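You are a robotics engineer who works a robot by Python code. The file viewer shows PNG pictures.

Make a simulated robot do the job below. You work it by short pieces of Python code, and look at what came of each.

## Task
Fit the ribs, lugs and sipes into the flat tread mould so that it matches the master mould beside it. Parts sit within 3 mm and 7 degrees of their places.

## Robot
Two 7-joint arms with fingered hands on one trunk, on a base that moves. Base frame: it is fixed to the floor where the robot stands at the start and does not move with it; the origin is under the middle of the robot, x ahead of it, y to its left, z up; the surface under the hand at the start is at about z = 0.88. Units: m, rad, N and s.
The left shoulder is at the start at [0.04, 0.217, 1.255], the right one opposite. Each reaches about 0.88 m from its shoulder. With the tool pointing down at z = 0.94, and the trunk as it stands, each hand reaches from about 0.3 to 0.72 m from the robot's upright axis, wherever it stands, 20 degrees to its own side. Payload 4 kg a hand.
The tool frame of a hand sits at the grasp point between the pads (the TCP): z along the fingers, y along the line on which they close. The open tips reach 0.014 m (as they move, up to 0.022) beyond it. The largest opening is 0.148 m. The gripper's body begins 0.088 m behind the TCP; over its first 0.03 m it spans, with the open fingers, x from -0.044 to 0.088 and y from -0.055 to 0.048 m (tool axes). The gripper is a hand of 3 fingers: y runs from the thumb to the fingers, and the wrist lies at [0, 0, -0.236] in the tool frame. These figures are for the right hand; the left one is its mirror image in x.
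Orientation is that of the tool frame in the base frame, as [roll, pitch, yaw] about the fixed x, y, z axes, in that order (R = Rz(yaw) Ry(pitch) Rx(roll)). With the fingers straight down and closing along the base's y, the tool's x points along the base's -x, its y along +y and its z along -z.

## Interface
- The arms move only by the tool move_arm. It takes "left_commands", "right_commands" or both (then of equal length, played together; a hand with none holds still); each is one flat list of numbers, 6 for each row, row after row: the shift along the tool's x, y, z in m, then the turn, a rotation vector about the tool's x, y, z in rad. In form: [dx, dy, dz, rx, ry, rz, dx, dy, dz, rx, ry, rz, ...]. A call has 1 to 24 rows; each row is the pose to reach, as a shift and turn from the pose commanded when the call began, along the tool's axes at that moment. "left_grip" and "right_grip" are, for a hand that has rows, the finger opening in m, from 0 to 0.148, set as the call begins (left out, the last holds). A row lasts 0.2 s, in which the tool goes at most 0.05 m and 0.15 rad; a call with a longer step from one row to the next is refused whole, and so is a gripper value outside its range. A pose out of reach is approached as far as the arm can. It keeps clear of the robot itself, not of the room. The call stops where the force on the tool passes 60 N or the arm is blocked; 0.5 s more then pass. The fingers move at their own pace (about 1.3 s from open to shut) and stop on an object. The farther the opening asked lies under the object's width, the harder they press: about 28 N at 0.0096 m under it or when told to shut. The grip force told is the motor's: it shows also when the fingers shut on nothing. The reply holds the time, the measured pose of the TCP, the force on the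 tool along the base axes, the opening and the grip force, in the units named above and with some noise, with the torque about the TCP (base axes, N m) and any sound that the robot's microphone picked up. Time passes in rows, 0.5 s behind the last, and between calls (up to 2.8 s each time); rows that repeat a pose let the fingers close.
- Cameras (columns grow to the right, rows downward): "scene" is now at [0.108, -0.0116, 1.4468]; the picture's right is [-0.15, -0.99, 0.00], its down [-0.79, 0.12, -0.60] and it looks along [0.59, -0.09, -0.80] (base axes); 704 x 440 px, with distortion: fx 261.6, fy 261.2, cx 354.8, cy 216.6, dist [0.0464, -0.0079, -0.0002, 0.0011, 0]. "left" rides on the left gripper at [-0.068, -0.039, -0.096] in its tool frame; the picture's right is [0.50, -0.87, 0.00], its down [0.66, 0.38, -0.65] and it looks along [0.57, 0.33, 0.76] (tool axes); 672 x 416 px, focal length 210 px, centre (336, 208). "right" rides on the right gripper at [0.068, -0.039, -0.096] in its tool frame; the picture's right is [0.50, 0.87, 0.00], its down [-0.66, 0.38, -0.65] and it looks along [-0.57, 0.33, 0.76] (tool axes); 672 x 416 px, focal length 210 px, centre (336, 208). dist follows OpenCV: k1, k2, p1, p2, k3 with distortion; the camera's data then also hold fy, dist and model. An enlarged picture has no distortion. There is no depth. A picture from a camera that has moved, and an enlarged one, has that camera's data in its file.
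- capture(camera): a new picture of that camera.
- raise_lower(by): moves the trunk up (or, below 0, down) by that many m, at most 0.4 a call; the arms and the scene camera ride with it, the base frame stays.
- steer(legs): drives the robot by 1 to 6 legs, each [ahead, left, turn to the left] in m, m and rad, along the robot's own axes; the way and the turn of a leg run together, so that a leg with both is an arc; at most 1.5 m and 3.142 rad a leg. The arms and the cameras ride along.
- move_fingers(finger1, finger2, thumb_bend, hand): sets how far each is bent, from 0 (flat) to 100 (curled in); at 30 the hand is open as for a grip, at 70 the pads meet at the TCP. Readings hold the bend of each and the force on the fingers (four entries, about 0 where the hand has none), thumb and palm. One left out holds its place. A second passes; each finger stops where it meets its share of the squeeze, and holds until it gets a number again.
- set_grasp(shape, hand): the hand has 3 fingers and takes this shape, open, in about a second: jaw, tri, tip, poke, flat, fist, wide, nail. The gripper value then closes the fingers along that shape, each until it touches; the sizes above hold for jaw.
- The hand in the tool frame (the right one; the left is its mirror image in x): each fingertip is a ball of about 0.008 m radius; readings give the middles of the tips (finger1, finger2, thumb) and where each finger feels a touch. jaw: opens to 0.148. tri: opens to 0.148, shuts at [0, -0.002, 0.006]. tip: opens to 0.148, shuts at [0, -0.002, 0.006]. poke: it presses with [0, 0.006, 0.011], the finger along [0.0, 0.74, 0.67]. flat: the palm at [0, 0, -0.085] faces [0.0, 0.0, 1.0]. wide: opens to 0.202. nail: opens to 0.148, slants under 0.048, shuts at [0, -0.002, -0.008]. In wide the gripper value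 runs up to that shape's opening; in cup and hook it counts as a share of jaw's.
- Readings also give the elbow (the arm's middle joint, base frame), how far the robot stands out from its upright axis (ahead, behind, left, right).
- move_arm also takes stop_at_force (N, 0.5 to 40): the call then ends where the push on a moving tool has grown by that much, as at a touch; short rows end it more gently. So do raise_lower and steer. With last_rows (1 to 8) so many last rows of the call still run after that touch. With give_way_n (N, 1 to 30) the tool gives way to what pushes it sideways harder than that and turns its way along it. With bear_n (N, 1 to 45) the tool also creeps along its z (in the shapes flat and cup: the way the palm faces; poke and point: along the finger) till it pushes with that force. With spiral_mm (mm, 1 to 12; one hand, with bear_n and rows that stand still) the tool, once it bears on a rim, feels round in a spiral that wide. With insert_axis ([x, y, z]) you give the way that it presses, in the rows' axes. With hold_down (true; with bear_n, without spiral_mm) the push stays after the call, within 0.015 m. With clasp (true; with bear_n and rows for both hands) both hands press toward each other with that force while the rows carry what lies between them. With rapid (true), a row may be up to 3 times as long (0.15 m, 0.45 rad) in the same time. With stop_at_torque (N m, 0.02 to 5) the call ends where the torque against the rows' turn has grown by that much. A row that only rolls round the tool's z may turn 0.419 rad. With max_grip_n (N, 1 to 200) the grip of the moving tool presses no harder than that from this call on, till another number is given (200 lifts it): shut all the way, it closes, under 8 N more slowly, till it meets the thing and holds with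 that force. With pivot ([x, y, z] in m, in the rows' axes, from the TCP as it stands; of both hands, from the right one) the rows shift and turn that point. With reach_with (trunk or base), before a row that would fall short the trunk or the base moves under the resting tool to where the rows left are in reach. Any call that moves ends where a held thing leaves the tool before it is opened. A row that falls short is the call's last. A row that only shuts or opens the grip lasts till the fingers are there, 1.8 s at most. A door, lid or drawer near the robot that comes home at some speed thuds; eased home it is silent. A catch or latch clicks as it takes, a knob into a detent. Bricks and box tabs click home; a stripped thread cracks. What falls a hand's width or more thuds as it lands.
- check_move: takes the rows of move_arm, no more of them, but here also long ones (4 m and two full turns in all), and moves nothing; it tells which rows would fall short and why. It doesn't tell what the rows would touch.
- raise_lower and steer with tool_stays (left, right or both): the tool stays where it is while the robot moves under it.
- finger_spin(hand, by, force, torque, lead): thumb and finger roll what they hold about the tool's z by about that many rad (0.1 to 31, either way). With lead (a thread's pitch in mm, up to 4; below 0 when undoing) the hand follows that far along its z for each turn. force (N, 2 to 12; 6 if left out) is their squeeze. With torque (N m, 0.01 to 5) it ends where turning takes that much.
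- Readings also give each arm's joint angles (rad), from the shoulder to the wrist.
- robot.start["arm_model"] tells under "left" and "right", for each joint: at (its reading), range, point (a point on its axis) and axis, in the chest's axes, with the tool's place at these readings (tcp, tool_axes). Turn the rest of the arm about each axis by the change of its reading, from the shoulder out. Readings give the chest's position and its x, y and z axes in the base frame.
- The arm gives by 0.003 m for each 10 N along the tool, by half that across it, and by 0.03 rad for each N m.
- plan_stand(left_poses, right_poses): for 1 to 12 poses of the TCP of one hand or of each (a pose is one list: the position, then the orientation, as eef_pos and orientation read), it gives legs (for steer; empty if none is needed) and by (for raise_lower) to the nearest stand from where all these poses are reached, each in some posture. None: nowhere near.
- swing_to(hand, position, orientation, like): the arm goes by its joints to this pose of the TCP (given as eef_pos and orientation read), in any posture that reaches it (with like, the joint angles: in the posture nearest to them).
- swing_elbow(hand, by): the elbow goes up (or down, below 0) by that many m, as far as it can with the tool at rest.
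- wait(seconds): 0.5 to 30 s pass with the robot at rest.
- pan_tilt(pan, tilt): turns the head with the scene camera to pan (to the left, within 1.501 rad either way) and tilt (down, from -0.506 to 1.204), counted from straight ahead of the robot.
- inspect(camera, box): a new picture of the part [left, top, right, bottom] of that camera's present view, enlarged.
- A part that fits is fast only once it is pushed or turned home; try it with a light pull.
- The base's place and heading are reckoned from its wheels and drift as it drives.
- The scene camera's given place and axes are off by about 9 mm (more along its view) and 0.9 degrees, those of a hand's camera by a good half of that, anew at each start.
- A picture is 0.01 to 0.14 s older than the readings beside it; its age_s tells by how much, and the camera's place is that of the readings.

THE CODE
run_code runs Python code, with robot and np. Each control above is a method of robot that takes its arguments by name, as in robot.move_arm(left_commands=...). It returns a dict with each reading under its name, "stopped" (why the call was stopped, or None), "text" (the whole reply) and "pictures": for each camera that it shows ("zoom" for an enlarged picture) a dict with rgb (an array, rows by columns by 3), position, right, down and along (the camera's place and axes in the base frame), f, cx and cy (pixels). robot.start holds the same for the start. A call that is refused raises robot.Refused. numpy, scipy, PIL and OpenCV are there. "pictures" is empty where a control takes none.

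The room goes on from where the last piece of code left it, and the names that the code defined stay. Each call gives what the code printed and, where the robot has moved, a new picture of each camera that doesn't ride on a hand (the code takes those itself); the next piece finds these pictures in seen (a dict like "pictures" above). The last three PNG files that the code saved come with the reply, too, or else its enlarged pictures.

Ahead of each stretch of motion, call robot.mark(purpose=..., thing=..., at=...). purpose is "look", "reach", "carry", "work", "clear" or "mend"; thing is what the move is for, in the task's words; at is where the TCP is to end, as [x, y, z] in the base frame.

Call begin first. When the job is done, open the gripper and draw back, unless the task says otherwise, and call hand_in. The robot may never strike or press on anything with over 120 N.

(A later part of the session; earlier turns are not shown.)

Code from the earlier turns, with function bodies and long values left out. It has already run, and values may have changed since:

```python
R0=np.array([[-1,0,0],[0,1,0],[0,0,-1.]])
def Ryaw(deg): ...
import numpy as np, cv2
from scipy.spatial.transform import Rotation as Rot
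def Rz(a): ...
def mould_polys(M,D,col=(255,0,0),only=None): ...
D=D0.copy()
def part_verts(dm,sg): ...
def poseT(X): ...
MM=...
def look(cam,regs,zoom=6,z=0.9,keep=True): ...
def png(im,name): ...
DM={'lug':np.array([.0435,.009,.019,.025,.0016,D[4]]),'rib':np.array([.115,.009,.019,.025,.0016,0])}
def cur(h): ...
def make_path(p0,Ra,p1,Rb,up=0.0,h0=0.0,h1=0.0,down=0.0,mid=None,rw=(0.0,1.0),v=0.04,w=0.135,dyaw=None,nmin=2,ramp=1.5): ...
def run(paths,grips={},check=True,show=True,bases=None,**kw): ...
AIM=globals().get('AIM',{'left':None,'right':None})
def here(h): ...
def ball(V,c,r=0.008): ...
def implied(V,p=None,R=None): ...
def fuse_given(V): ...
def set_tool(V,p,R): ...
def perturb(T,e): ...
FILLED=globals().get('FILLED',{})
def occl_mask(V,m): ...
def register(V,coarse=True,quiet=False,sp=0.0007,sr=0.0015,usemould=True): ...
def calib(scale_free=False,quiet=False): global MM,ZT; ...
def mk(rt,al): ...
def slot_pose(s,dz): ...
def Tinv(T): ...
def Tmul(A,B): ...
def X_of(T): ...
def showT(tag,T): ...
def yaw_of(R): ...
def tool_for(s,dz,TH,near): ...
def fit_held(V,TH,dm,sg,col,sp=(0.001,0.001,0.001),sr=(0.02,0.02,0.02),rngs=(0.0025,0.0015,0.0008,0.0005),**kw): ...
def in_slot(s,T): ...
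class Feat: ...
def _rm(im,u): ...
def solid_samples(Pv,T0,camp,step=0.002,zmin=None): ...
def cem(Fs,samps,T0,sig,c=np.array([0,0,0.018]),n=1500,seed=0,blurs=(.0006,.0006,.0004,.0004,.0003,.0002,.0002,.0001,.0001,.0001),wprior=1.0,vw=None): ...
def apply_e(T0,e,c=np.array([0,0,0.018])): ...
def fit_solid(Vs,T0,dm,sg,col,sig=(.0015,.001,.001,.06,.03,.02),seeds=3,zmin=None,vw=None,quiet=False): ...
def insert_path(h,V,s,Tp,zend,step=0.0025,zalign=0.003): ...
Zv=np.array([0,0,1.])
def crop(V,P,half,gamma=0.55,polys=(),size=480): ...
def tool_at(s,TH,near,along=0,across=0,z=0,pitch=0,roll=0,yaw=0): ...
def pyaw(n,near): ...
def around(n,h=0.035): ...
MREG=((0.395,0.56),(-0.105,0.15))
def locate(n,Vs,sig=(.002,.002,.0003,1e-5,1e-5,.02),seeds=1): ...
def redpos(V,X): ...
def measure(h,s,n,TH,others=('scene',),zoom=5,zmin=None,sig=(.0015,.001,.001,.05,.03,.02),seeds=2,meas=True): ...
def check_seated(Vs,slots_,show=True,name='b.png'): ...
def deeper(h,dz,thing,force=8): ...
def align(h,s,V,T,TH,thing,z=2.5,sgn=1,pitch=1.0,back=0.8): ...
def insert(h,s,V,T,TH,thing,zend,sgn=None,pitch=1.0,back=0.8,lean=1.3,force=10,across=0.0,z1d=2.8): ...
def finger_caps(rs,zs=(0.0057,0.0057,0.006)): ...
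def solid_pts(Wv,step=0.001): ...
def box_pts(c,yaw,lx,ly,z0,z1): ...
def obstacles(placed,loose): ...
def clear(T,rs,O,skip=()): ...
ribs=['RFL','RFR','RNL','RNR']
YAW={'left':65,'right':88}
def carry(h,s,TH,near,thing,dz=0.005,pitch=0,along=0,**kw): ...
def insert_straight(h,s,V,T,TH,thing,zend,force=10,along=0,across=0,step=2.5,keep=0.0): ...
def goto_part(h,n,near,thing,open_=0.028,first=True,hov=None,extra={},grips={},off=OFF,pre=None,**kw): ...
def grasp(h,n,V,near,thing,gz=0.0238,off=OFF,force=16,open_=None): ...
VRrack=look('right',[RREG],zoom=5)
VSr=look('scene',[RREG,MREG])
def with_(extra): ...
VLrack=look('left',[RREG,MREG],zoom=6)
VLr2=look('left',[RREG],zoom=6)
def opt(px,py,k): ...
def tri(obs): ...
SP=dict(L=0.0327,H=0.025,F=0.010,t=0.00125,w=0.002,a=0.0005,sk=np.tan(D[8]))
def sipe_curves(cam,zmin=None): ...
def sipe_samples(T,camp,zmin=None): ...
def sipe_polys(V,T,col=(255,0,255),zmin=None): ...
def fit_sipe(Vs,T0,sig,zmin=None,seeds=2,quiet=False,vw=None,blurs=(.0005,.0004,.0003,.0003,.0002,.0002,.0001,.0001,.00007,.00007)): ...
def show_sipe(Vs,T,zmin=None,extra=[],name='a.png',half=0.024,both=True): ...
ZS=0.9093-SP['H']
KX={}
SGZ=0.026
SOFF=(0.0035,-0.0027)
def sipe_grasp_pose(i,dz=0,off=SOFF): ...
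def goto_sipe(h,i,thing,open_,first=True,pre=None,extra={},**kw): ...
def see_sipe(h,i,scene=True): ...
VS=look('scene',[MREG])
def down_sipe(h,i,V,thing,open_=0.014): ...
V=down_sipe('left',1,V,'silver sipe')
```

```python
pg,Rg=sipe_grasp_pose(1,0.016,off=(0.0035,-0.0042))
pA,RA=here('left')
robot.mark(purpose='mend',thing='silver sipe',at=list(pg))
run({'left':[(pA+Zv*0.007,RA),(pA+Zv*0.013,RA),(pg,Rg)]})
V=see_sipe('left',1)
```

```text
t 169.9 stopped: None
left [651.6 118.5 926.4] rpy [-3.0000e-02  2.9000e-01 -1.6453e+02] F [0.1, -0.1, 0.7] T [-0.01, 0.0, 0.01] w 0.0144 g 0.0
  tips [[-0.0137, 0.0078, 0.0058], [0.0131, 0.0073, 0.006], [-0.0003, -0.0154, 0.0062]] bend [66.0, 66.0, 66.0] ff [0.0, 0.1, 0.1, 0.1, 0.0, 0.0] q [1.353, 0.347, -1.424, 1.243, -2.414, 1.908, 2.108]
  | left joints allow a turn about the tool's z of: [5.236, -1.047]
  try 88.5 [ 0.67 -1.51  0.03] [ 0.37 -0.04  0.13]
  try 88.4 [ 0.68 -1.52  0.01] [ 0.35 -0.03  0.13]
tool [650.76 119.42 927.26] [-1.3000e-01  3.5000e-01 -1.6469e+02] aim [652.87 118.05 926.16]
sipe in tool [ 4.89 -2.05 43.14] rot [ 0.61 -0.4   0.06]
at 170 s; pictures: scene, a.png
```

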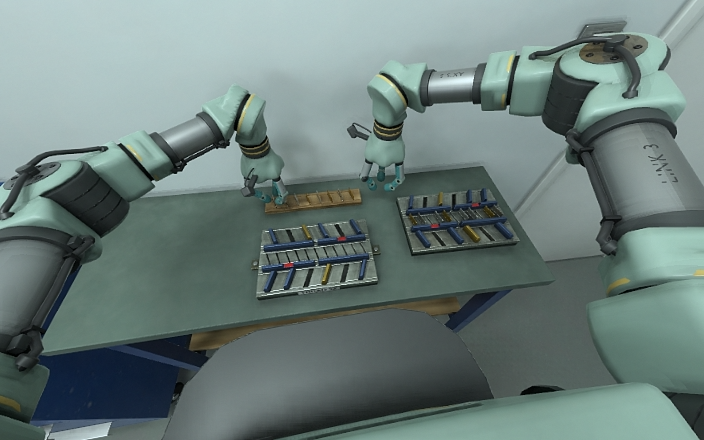

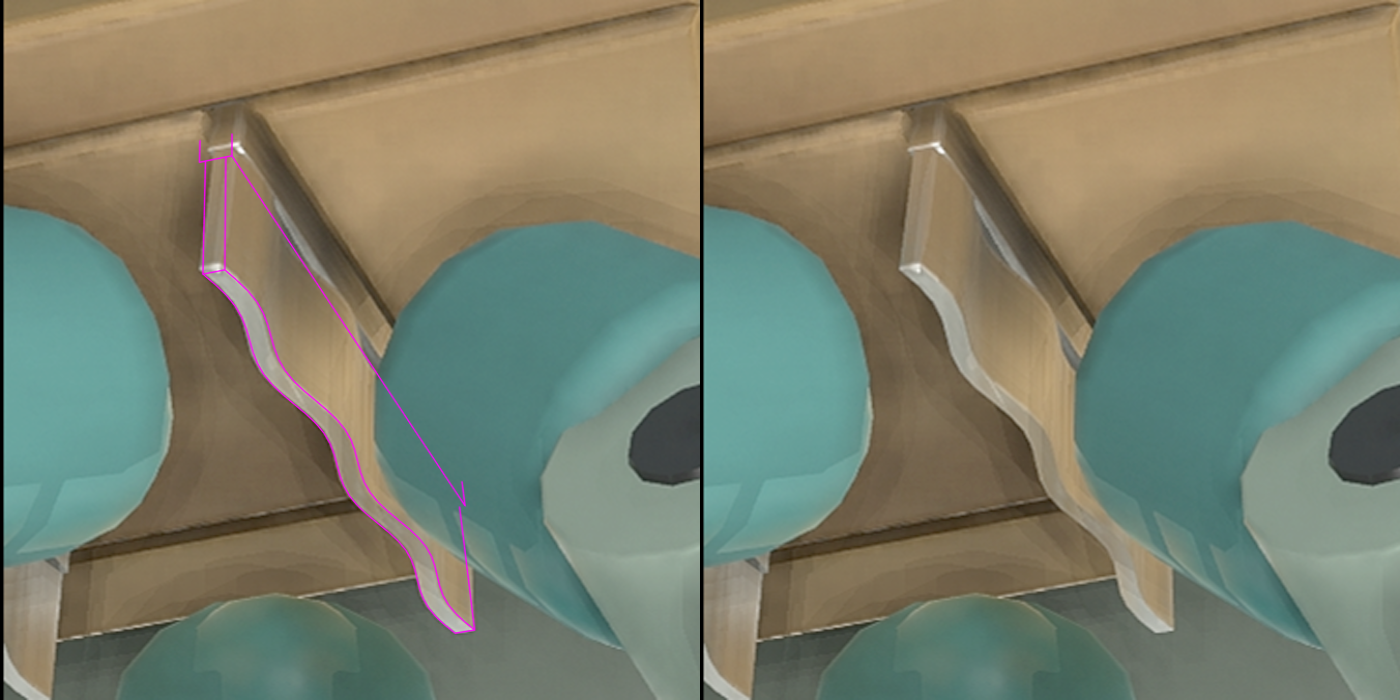

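```python
def see_sipe(h,i,sig=(.0015,.0015,.0002,.04,.003,.012)):
    c=KX[i][0]; reg=((c[0]-0.02,c[0]+0.02),(c[1]-0.012,c[1]+0.012))
    V=look(h,[reg],zoom=6); register(V,usemould=False,quiet=True)
    T=fit_sipe([V],KX[i],sig,zmin=0.0085,seeds=2)
    X0,X1=X_of(KX[i]),X_of(T); dR=Rz(X0[3]-X1[3]); c0=KX[i][0]+KX[i][1][:,2]*.005; c1=T[0]+T[1][:,2]*.005
    show_sipe([V],T,zmin=0.008)
    V.TH=Tmul(Tinv(V.tool),(T[0],T[1]@Rz(np.pi)))
    p,R=V.tool; d=c0-c1; d[2]=0; set_tool(V,c1+d+dR@(p-c1),dR@R)
    print('tool',np.round(V.tool[0]*1e3,2),np.round(Rot.from_matrix(V.tool[1]@R0.T).as_euler('xyz',degrees=True),2),'aim',np.round(AIM[h][0]*1e3,2) if AIM[h] else None)
    showT('sipe in tool',V.TH); print('  top in tool',np.round((V.TH[0]+V.TH[1][:,2]*0.025)*1e3,2))
    return V
def down_sipe(h,i,V,thing,open_=0.020,side=-0.0042):
    AIM[h]=V.tool; pg,Rg=sipe_grasp_pose(i); p0,Ra=V.tool
    top=Tmul(V.tool,V.TH); top=top[0]+top[1][:,2]*0.025; ytop=(Rg.T@(top-pg))[1]
    sh=Rg[:,1]*(ytop-side); sh[2]=0; zs=np.arange(p0[2]-pg[2]-0.005,0.0035,-0.005); path=[]
    for k,z in enumerate(zs):
        u=min(1,(k+1)/1.5); q=(p0*(1-u)+(pg+sh)*u); q[2]=pg[2]+z; path.append((q,Rg))
    path+=[(pg+sh*0.7+Zv*0.0015,Rg),(pg,Rg)]
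    robot.mark(purpose='reach',thing=thing,at=list(pg))
    run({h:path},{h:open_},stop_at_force=4)
    return see_sipe(h,i)
V=see_sipe('left',1)
V=down_sipe('left',1,V,'silver sipe')
```

```text
try 98.0 [ 0.45 -1.19  0.12] [ 3.99 -0.06  0.18]
  try 97.9 [ 0.45 -1.19  0.12] [ 3.99 -0.06  0.17]
tool [651.31 118.16 927.26] [-1.3000e-01  3.5000e-01 -1.6473e+02] aim [652.87 118.05 926.16]
sipe in tool [ 4.7  -3.76 42.97] rot [-3.38 -0.34  0.09]
  top in tool [ 4.84 -2.29 18.02]
t 171.2 stopped: None
left [654.4 120.2 907.6] rpy [-3.0000e-02 -4.0000e-01 -1.6453e+02] F [-0.2, 0.9, 0.1] T [0.04, 0.01, -0.03] w 0.0197 g 0.0
  tips [[-0.0159, 0.0083, 0.0054], [0.0152, 0.0092, 0.0063], [0.0003, -0.0184, 0.0061]] bend [65.0, 65.0, 65.0] ff [0.0, 0.1, 0.0, 0.0, 0.2, 0.0] q [1.323, 0.339, -1.421, 1.203, -2.409, 1.876, 2.093]
  | left joints allow a turn about the tool's z of: [5.236, -1.047]
  try 104.9 [-0.03 -1.33  0.05] [ 4.22 -0.08  0.06]
  try 104.8 [-0.03 -1.33  0.06] [ 4.21 -0.08  0.06]
tool [653.76 119.99 908.2 ] [-1.0000e-02 -3.7000e-01 -1.6461e+02] aim [652.47 119.49 910.16]
sipe in tool [ 2.27 -2.75 23.92] rot [-3.72  0.4   0.  ]
  top in tool [ 2.09 -1.13 -1.02]
at 171 s; pictures: scene, a.png
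```

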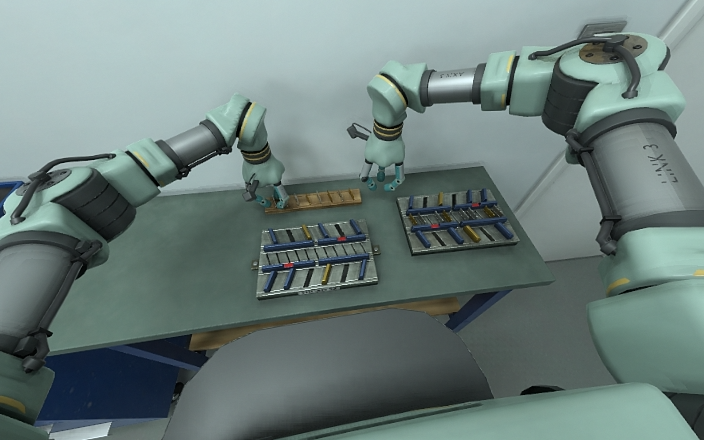

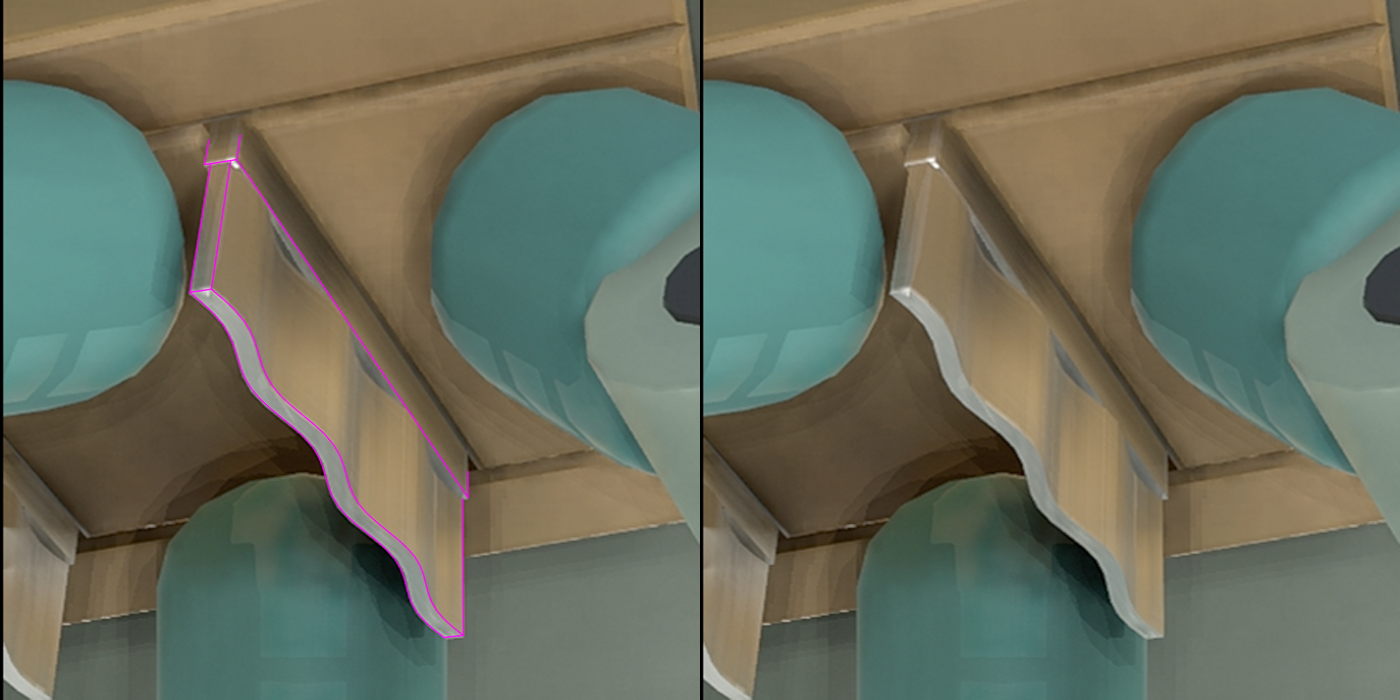

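```python
pA,RA=here('left'); pg=pA+Zv*0.0012
robot.mark(purpose='reach',thing='silver sipe',at=list(pg))
run({'left':[(pg,RA)]},show=False)
V=see_sipe('left',1)
```

```text
t 171.6 stopped: None
left [654.8 120.2 908.1] rpy [-3.0000e-02 -4.0000e-01 -1.6453e+02] F [-0.3, 0.8, -0.7] T [-0.03, -0.01, 0.03] w 0.0197 g 0.1
  | left joints allow a turn about the tool's z of: [5.236, -1.047]
  try 103.8 [ 0.08 -1.33  0.06] [ 4.18 -0.04  0.05]
  try 103.8 [ 0.09 -1.33  0.05] [ 4.18 -0.05  0.05]
tool [654.11 119.98 908.65] [-2.000e-02 -3.700e-01 -1.646e+02] aim [652.47 119.49 911.36]
sipe in tool [ 1.94 -2.85 24.37] rot [-3.68  0.36 -0.01]
  top in tool [ 1.78 -1.25 -0.58]
at 172 s; pictures: scene, a.png
```

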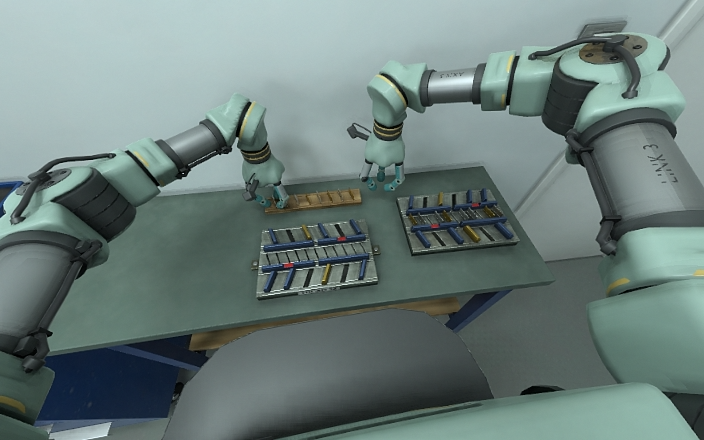

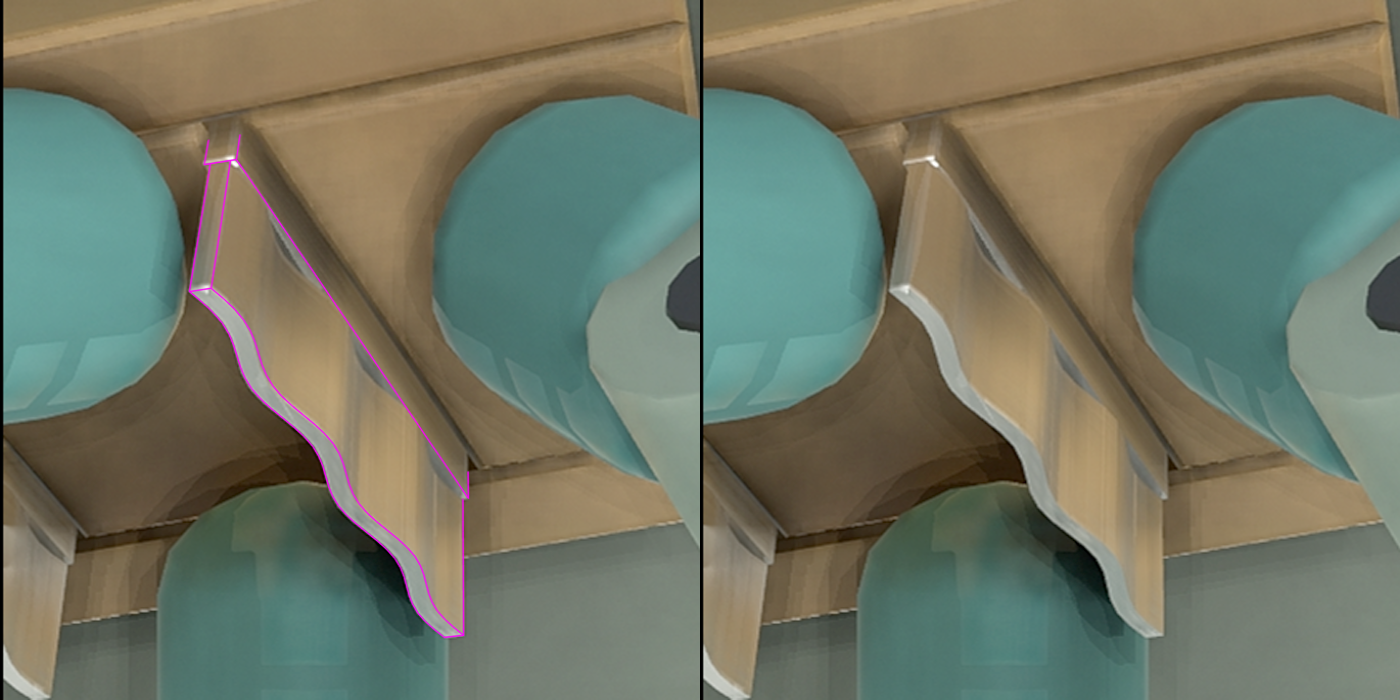

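```python
pA,RA=here('left'); pg=pA+Zv*0.0017-RA[:,0]*0.0017
robot.mark(purpose='reach',thing='silver sipe',at=list(pg))
run({'left':[(pg,RA)]},show=False)
V=see_sipe('left',1); THpre=V.TH
def close_sipe(h,i,force=10):
    r=run({h:[here(h)]*2},{h:0.0},max_grip_n=force); print('  touch',r.get(h+'_touch'))
    return see_sipe(h,i,sig=(.0015,.0015,.0006,.05,.02,.03))
if 25<THpre[0][2]*1e3<27.5: V=close_sipe('left',1)
```

```text
t 172.4 stopped: None
left [651.3 118.7 910.6] rpy [-3.0000e-02 -4.0000e-01 -1.6453e+02] F [0.1, -0.4, 0.0] T [0.0, 0.02, 0.0] w 0.0197 g 0.1
  | left joints allow a turn about the tool's z of: [5.236, -1.047]
  try 109.4 [-0.37 -1.1   0.09] [ 4.28 -0.1   0.18]
  try 109.3 [-0.36 -1.1   0.07] [ 4.29 -0.1   0.18]
tool [652.15 118.92 911.06] [-1.0000e-02 -3.7000e-01 -1.6471e+02] aim [650.84 119.04 913.06]
sipe in tool [ 4.12 -3.38 26.74] rot [-3.8   0.42  0.1 ]
  top in tool [ 3.94 -1.72  1.79]
t 173.9 stopped: None
left [651.1 119.  910.5] rpy [-3.0000e-02 -4.0000e-01 -1.6453e+02] F [0.2, 1.0, -0.2] T [-0.02, 0.02, -0.01] w 0.0035 g 10.5
  tips [[-0.0062, 0.0041, 0.005], [0.006, 0.0045, 0.0039], [-0.0004, -0.0087, 0.0054]] bend [70.0, 71.0, 69.0] ff [8.8, 8.1, 0.0, 0.0, 10.5, 0.0] q [1.326, 0.34, -1.422, 1.213, -2.409, 1.881, 2.098]
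  | left joints allow a turn about the tool's z of: [5.236, -1.047]
  touch [[-0.0025, 0.001, 0.006], [0.0033, 0.0012, 0.005], [-0.0001, -0.0045, 0.0046]]
  try 32.6 [ 1.19 -0.01  0.15] [ 2.04  0.06 -2.96]
  try 32.5 [ 1.2  -0.01  0.15] [ 2.02  0.07 -2.97]
tool [650.9  118.07 910.94] [-2.0000e-02 -3.8000e-01 -1.6155e+02] aim [650.84 119.04 913.06]
sipe in tool [ 5.74 -3.37 26.58] rot [-1.56  0.28 -3.07]
  top in tool [ 5.6  -2.69  1.59]
at 174 s; pictures: scene, a.png
```

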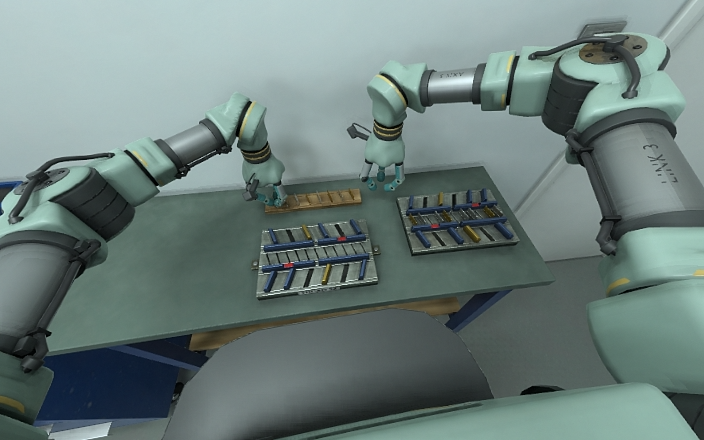

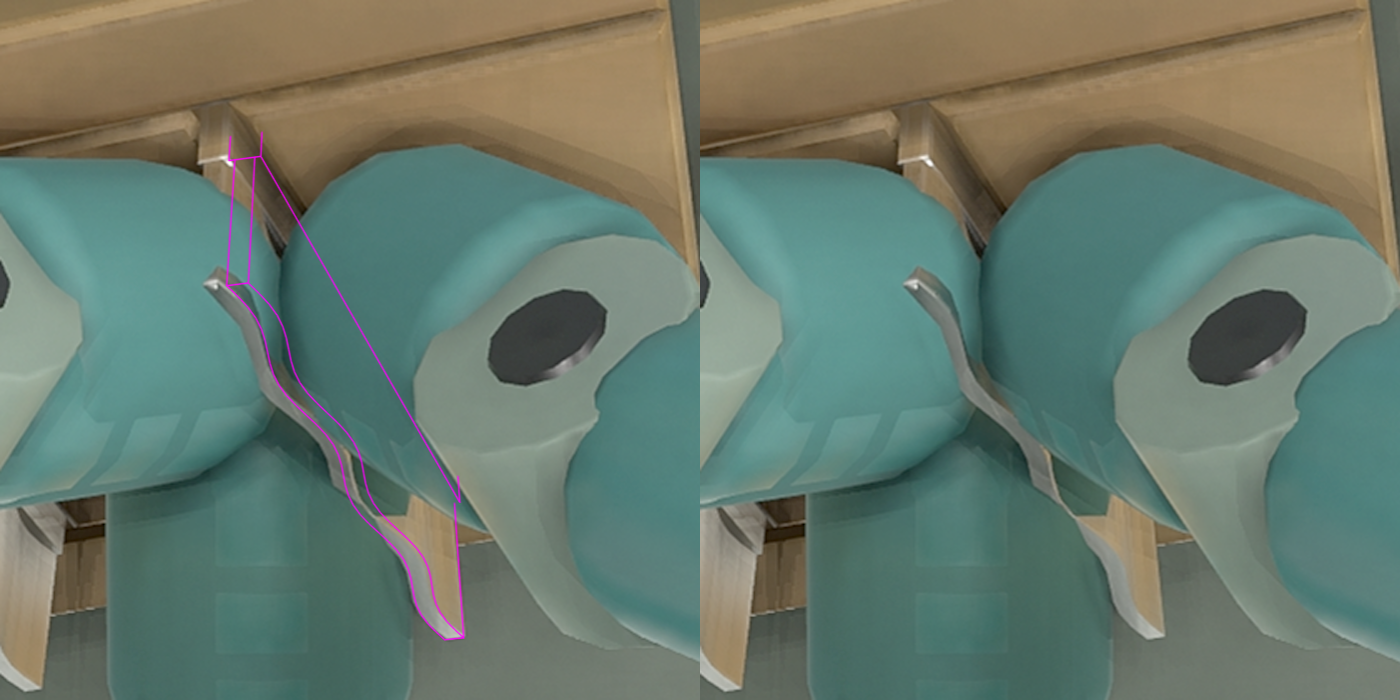

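```python
TH=(np.array([0.0041,-0.0026,0.0263]),R0.copy())
AIM['left']=(np.array([0.6518,0.1189,0.9109]),Ryaw(195.4))
carry('left','S5',TH,196,'silver sipe',up=0.03,h0=0.03,h1=0.025,dz=0.005,down=0.02)
def look_s(h,s,others=('scene',)):
    V=look(h,[MREG],zoom=6); register(V); Vs=[V]
    for c in others: U=look(c,[MREG]); register(U); Vs.append(U)
    return Vs
Vs=look_s('left','S5',('scene','right')); V=Vs[0]
T0=Tmul(V.tool,TH); in_slot('S5',T0)
show_sipe(Vs[:2],T0,extra=mould_polys(MM,D,only=['S5']))
```

```text
rows 10 turn 1
t 176.4 stopped: None
left [474.9  39.4 934.9] rpy [ 3.0000e-02 -1.1000e-01 -1.6401e+02] F [0.8, -0.5, -0.3] T [-0.01, -0.01, 0.02] w 0.0034 g 9.7
  tips [[-0.0062, 0.0041, 0.005], [0.0058, 0.0043, 0.0046], [-0.0001, -0.008, 0.0064]] bend [71.0, 71.0, 69.0] ff [8.8, 8.3, 0.0, 0.1, 11.9, 0.1] q [1.272, 0.354, -1.433, 1.951, -2.541, 2.101, 2.691]
  | left joints allow a turn about the tool's z of: [6.109, -0.524]
reg left n 208 med 0.106 corr [-0.  -0.8 -0.2  0.7 -0.2 -0.8] tool [475.16  38.6  934.73] [-1.0000e-02 -8.0000e-02 -1.6408e+02]
reg scene n 195 med 0.156 corr [ 0.  -0.1  0.3  0.   0.  -0. ] tool [ 167.8   -12.86 1436.5 ] 
reg right n 108 med 0.128 corr [ 0.   0.1 -0.4 -0.2 -1.2  0.7] tool [ 626.33 -159.57  959.57] [-7.0000e-02  2.2000e-01 -1.6383e+02]
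against slot S5 along/across/up mm [-0.35 -0.89  6.98] roll/pitch/yaw [ 0.01  0.08 -0.06]
at 176 s; pictures: scene, a.png
```

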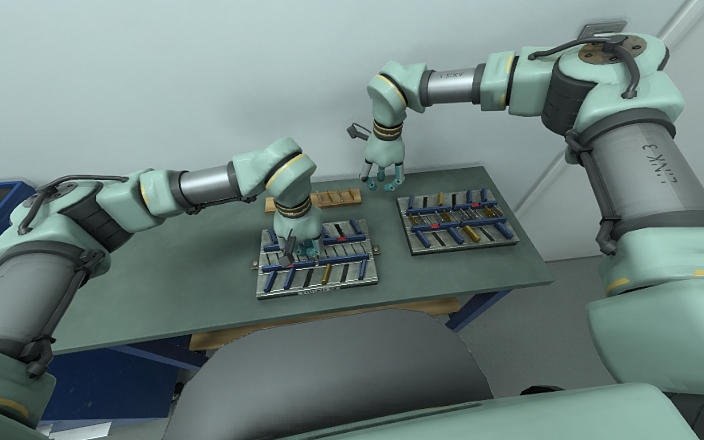

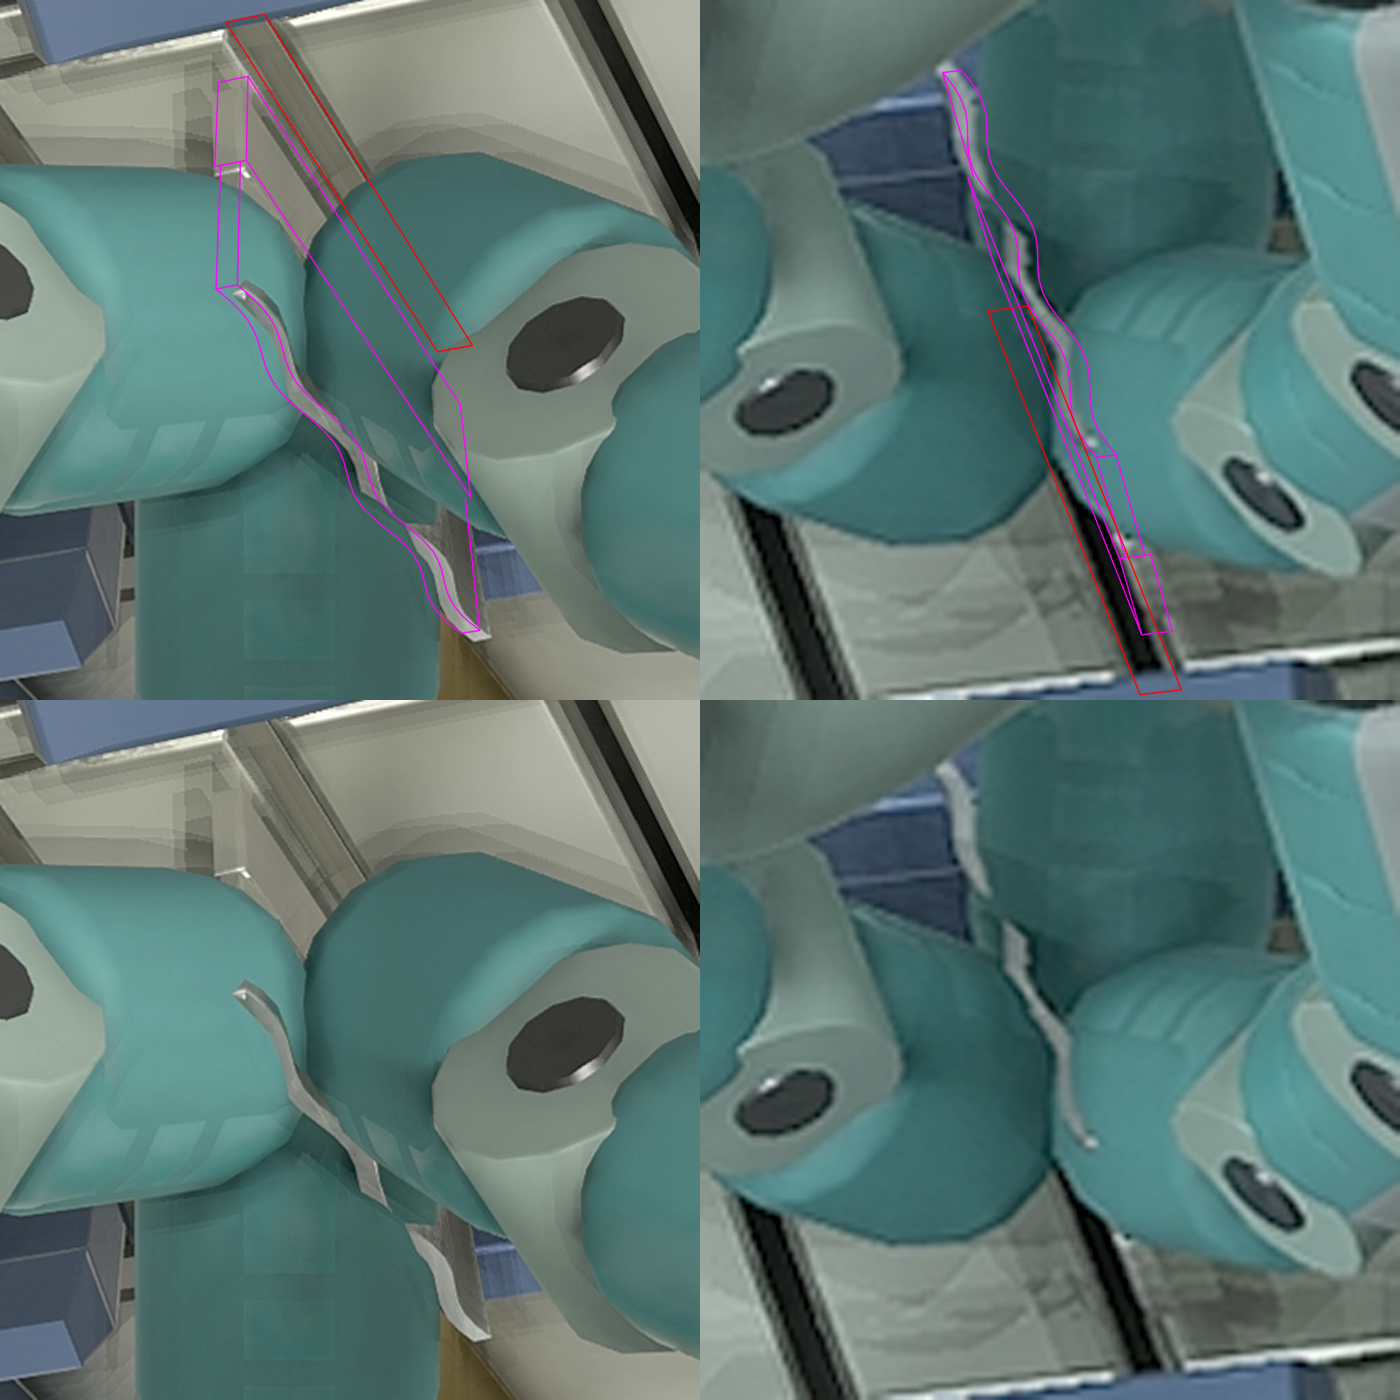

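```python
def fit_sipe_held(Vs,T0,sig,zmin=None,seeds=3,n=2500,quiet=False,blurs=(.0005,.0004,.0003,.0003,.0002,.0002,.0001,.0001,.00007,.00007,.00007)):
    Pv=part_verts(DM['sipe'],0); c=np.array([0,0,0.02]); sig=np.array(sig,float); Fs=[]; sm=[]
    s=np.linspace(-SP['L']/2+.0004,SP['L']/2-.0004,40); y=-SP['a']*np.sin(6*np.pi*s/SP['L']); CL=np.stack([s,y,np.full_like(s,SP['H'])],1)
    for V in Vs:
        F=Feat(V,Pv@T0[1].T+T0[0],None); I=V.im[F.lo[1]:,F.lo[0]:][:int(F.w.shape[0]/F.k)+1,:int(F.w.shape[1]/F.k)+1].astype(np.float32)
        if F.k<1: I=cv2.resize(I,None,fx=F.k,fy=F.k,interpolation=cv2.INTER_AREA)
        I=I[:F.w.shape[0],:F.w.shape[1]]; I=cv2.GaussianBlur(I,(0,0),0.7)
        F.teal=np.clip(((I[...,1]-I[...,0])/(I[...,1]+10)-0.12)/0.15,0,1).astype(np.float32)
        if F.teal.shape!=F.w.shape: F.teal=cv2.resize(F.teal,F.w.shape[::-1])
        F.w=np.ones_like(F.w); Fs.append(F); A,Tt,wt,_=sipe_samples(T0,V.pose()[0],zmin)
        u=F.px(A@T0[1].T+T0[0]); tl=_rm(cv2.GaussianBlur(F.teal,(0,0),0.001*F.pm),u[None])[0]
        keep=(A[:,2]>SP['H']-1e-5)|(tl<0.75); sm.append((A[keep],Tt[keep],wt[keep]))
    def score(E,blur):
        Rr=T0[1]@Rot.from_rotvec(E[:,3:]).as_matrix(); pp=T0[0]+(c+E[:,:3])@T0[1].T-Rr@c; S=0
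        for F,(A,Tt,wt) in zip(Fs,sm):
            u=F.px(np.einsum('nij,mj->nmi',Rr,A)+pp[:,None])
            P0=A@T0[1].T+T0[0]; t=F.px(P0+Tt@T0[1].T*1e-3)-F.px(P0); t/=np.linalg.norm(t,axis=1,keepdims=True)+1e-9; nn=np.stack([-t[:,1],t[:,0]],1)
            J=_rm(F.G(blur),u); g=J[...,0]*(nn[:,0]**2-0.5*t[:,0]**2)+2*J[...,1]*(nn[:,0]*nn[:,1]-0.5*t[:,0]*t[:,1])+J[...,2]*(nn[:,1]**2-0.5*t[:,1]**2)
            key=('t',blur)
            if key not in F.cache: F.cache[key]=cv2.GaussianBlur(F.teal,(0,0),max(0.5,(blur+0.00015)*F.pm))
            S=S+(g*wt).sum(1)+0.8*(1-_rm(F.cache[key],F.px(np.einsum('nij,mj->nmi',Rr,CL)+pp[:,None]))).sum(1)
        return S-0.5*((E/sig)**2).sum(1)
    res=[]
    for k in range(seeds):
        rs=np.random.RandomState(k); mu=np.zeros(6); C=np.diag(sig**2)
        for i,b in enumerate(blurs):
            E=rs.multivariate_normal(mu,C,n*(3 if i==0 else 1)); o=np.argsort(-score(E,b))[:n//25]; mu=E[o].mean(0); C=np.cov(E[o].T)*1.3+np.diag((sig*0.01)**2)
        res.append((mu,score(mu[None],blurs[-1])[0]))
    res.sort(key=lambda r:-r[1])
    if not quiet:
        for e,s_ in res: print('  try %.1f'%s_,np.round(e[:3]*1e3,2),np.round(np.degrees(e[3:]),2))
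    return apply_e(T0,res[0][0],c)
def clahe(im):
    l=cv2.cvtColor(im,cv2.COLOR_RGB2LAB); l[...,0]=cv2.createCLAHE(3.0,(4,4)).apply(l[...,0]); return cv2.cvtColor(l,cv2.COLOR_LAB2RGB)
def show_held(Vs,T,s,zmin=None,name='a.png'):
    c=T[0]+T[1][:,2]*0.012; ex=mould_polys(MM,D,only=[s]); size=460
    top=[crop(V,c,0.023,gamma=0.8,polys=sipe_polys(V,T,zmin=zmin)+ex,size=size) for V in Vs[:2]]
    e=np.sign(((Vs[0].pose()[0]-T[0])@T[1])[0]); f=T[0]+T[1]@np.array([e*0.014,0,0.004])
    bot=[clahe(crop(V,f,0.008 if V is Vs[0] else 0.011,gamma=1,size=size)) for V in Vs[:2]]
    top.append(crop(Vs[0],f,0.008,gamma=0.8,polys=sipe_polys(Vs[0],T,zmin=zmin)+ex,size=size)); bot.append(clahe(crop(Vs[0],c,0.023,gamma=1,size=size)))
    while len(top)<3: top.append(top[0]*0); bot.append(bot[0]*0)
    png(np.vstack([np.hstack(top),np.hstack([bot[2],bot[1],bot[0]])]),name)
T=fit_sipe_held(Vs[:2],T0,(.001,.0008,.0005,.05,.03,.03)); in_slot('S5',T); TH=Tmul(Tinv(V.tool),T); showT('TH',TH)
show_held(Vs,T,'S5')
```

```text
try 243.0 [-0.5  -0.35  0.64] [ 2.98 -0.81 -0.15]
  try 243.0 [-0.51 -0.34  0.63] [ 2.99 -0.8  -0.15]
  try 243.0 [-0.51 -0.35  0.63] [ 2.99 -0.81 -0.15]
against slot S5 along/across/up mm [-0.13 -1.59  7.65] roll/pitch/yaw [-2.97  0.89 -0.2 ]
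TH [ 4.32 -1.91 25.63] rot [ 2.98 -0.81 -0.15]
at 176 s; pictures: a.png
```

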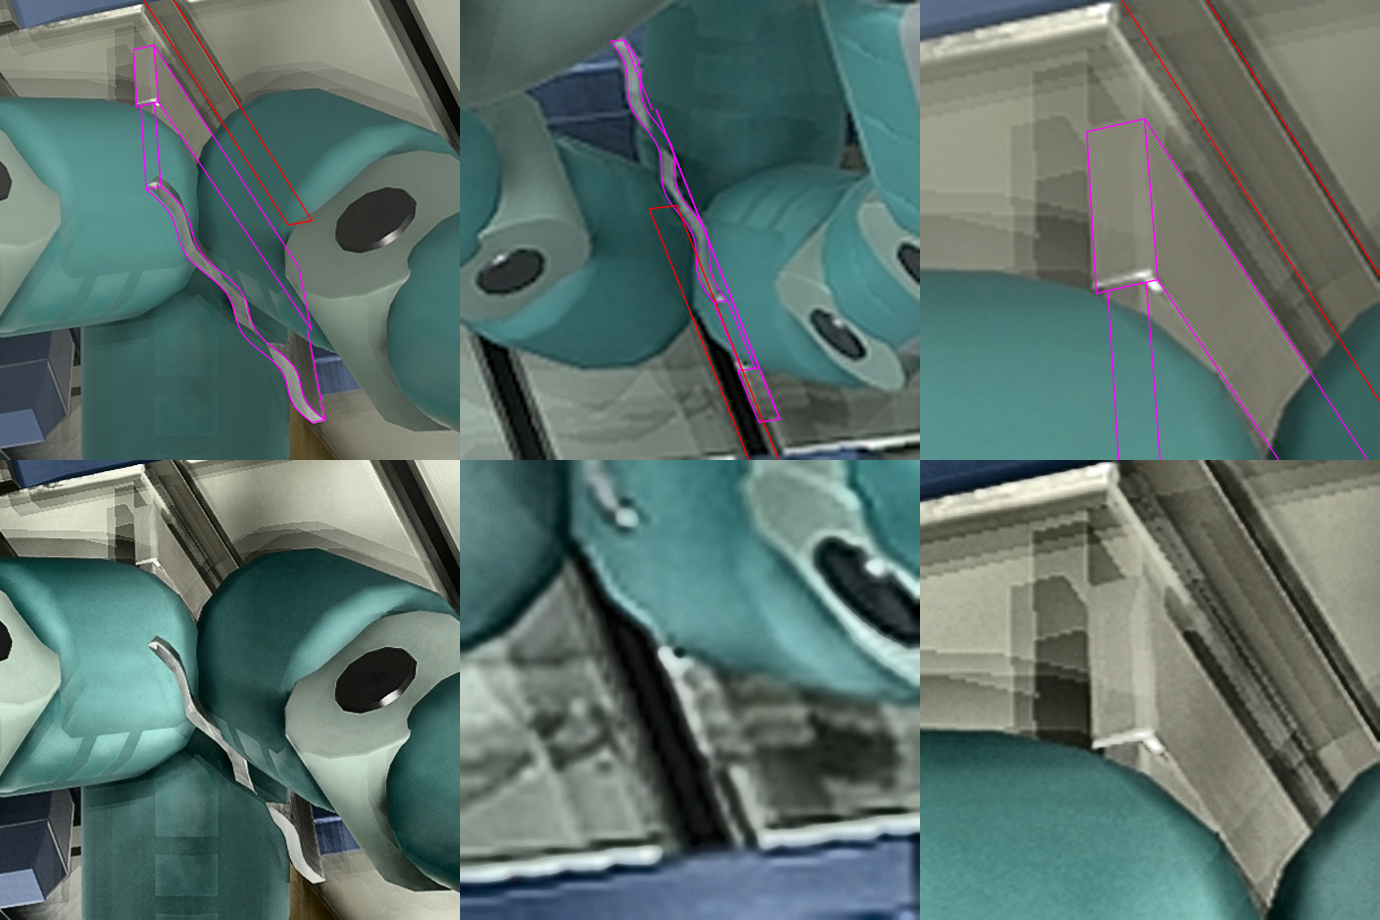

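```python
def shift_path(h,s,V,T,targets,fixyaw=True):
    """targets: (along,across,z) in mm for the part's bottom middle; the tilt stays"""
    q,rv=in_slot(s,T); p,R=slot_pose(s,0); p0,Ra=V.tool; AIM[h]=V.tool
    dR=Rz(-np.radians(rv[2])) if fixyaw and abs(rv[2])>0.5 else np.eye(3)
    return [(p+R@(np.array(t)*1e-3)+dR@(p0-T[0]),dR@Ra) for t in targets]
def align_s(h,s,V,T,thing,z=2.0):
    q=in_slot(s,T)[0]*1e3; tg=[(q[0]*(1-ul),q[1]*(1-ul),q[2]+(z-q[2])*u) for ul,u in ((0.8,0.25),(1,0.65),(1,1))]
    path=shift_path(h,s,V,T,tg); robot.mark(purpose='carry',thing=thing,at=list(path[-1][0])); return run({h:path},show=False)
def meas_s(h,s,TH,sig=(.0005,.0005,.0003,.02,.015,.015),zmin=None,others=('scene',),seeds=2):
    Vs=look_s(h,s,others); V=Vs[0]; T=fit_sipe_held(Vs,Tmul(V.tool,TH),sig,zmin=zmin,seeds=seeds); in_slot(s,T); TH=Tmul(Tinv(V.tool),T); showT('TH',TH); show_held(Vs,T,s,zmin); return V,T,TH
align_s('left','S5',V,T,'silver sipe')
V,T,TH=meas_s('left','S5',TH)
```

```text
against slot S5 along/across/up mm [-0.13 -1.59  7.65] roll/pitch/yaw [-2.97  0.89 -0.2 ]
against slot S5 along/across/up mm [-0.13 -1.59  7.65] roll/pitch/yaw [-2.97  0.89 -0.2 ]
t 177.3 stopped: None
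left [475.2  41.1 929.5] rpy [ 3.0000e-02 -1.1000e-01 -1.6401e+02] F [0.3, -0.1, 0.1] T [0.01, 0.03, -0.06] w 0.0034 g 10.0
  | left joints allow a turn about the tool's z of: [6.109, -0.524]
reg left n 197 med 0.102 corr [-0.6  0.  -0.3  0.5 -0.  -1.2] tool [474.7   40.12 929.15] [ 2.0000e-02 -1.1000e-01 -1.6406e+02]
reg scene n 195 med 0.155 corr [-0.  -0.   0.3  0.   0.  -0.1] tool [ 167.59  -13.14 1436.47] 
  try 226.0 [-0.08  0.06 -0.05] [ 0.29  0.57 -0.05]
  try 226.0 [-0.08  0.06 -0.05] [ 0.29  0.56 -0.04]
against slot S5 along/across/up mm [ 0.11 -0.17  2.02] roll/pitch/yaw [-3.29  0.34 -0.21]
TH [ 4.6  -1.74 25.68] rot [ 3.27 -0.23 -0.18]
at 177 s; pictures: scene, a.png
```

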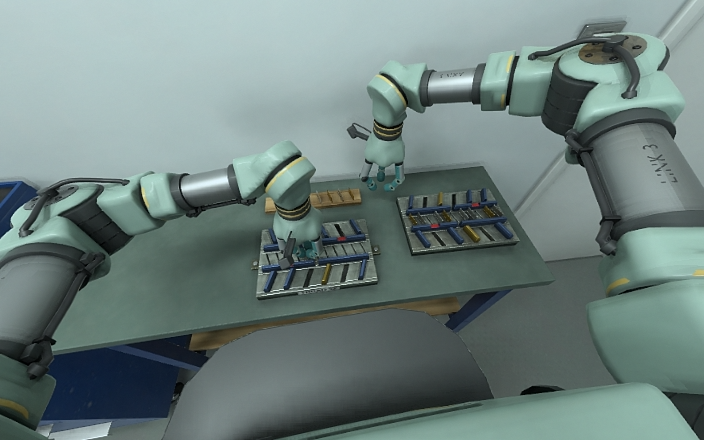

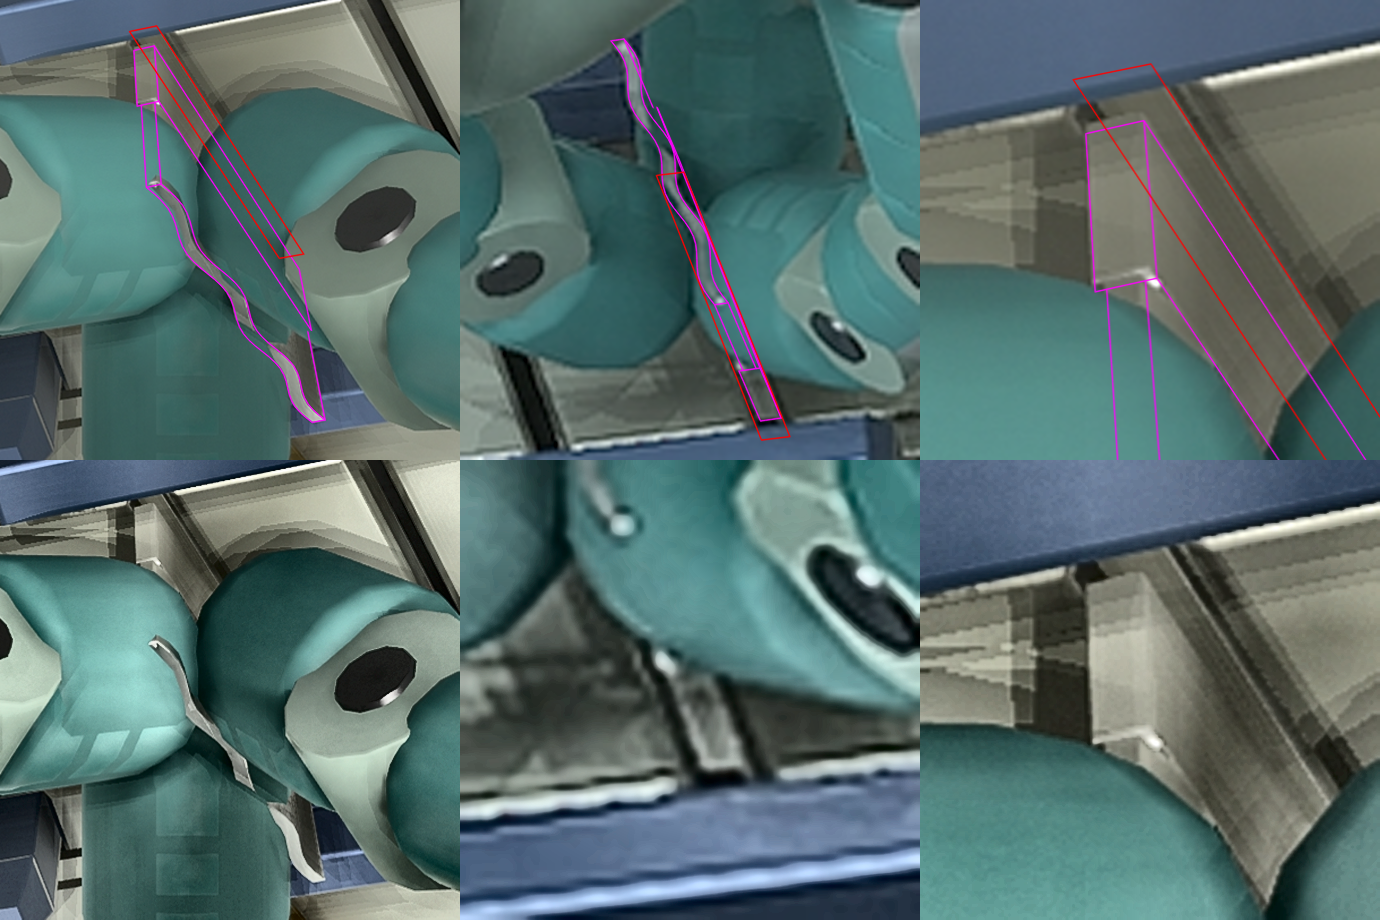

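```python
def insert_s(h,s,V,T,thing,zend=-5.0,force=4):
    q=in_slot(s,T)[0]*1e3; n=max(2,int(np.ceil((q[2]-zend)/2.0))); zs=np.linspace(q[2],zend,n+1)[1:]
    path=shift_path(h,s,V,T,[(0,0,z) for z in zs]); robot.mark(purpose='carry',thing=thing,at=list(path[-1][0]))
    r=run({h:path},stop_at_force=force); print('  touch',r.get(h+'_touch')); return r
insert_s('left','S5',V,T,'silver sipe')
FILLED['S5']='k1'
V,T,TH=meas_s('left','S5',TH,sig=(.0007,.0007,.0005,.04,.04,.02),zmin=0.007)
Oc=obstacles(ribs,[]); print(clear(V.tool,(.0075,.0075,.009),Oc,skip=('mould',)),clear(V.tool,(.0135,.0135,.018),Oc,skip=('mould',)))
```

```text
against slot S5 along/across/up mm [ 0.11 -0.17  2.02] roll/pitch/yaw [-3.29  0.34 -0.21]
against slot S5 along/across/up mm [ 0.11 -0.17  2.02] roll/pitch/yaw [-3.29  0.34 -0.21]
t 178.9 stopped: None
left [474.8  40.5 921.7] rpy [ 3.0000e-02 -1.1000e-01 -1.6401e+02] F [1.0, 0.3, 0.4] T [0.0, -0.02, 0.02] w 0.0034 g 9.6
  tips [[-0.0062, 0.0041, 0.005], [0.0068, 0.0043, 0.0049], [-0.0001, -0.008, 0.0064]] bend [71.0, 71.0, 69.0] ff [8.7, 8.0, 0.0, 0.0, 12.5, 0.1] q [1.246, 0.36, -1.445, 1.944, -2.56, 2.08, 2.695]
  | left joints allow a turn about the tool's z of: [6.109, -0.524]
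  touch [[-0.0051, -0.0005, 0.0045], [0.0045, -0.0001, 0.005], [0.0, -0.0035, 0.0052]]
reg left n 185 med 0.092 corr [-0.2 -1.1 -0.3  0.5 -0.3 -1.4] tool [474.34  39.52 921.16] [ 1.0000e-02 -6.0000e-02 -1.6408e+02]
reg scene n 181 med 0.155 corr [-0.  -0.1  0.3  0.   0.  -0.1] tool [ 167.76  -13.05 1436.55] 
  try 177.4 [ 0.02 -0.06  0.05] [-0.03  1.87  0.38]
  try 177.2 [ 0.01 -0.06  0.03] [-0.05  1.86  0.35]
against slot S5 along/across/up mm [ 0.25 -0.58 -5.92] roll/pitch/yaw [-3.26 -1.56  0.2 ]
TH [ 5.23 -1.81 25.62] rot [3.25 1.63 0.26]
{'RFL': (1.7, 0), 'RNL': (0.5, 1), 'RNR': (3.3, 1)} {'RFL': (-1.0, 0), 'RNL': (-1.6, 1), 'RNR': (1.2, 1)}
at 179 s; pictures: scene, a.png
```

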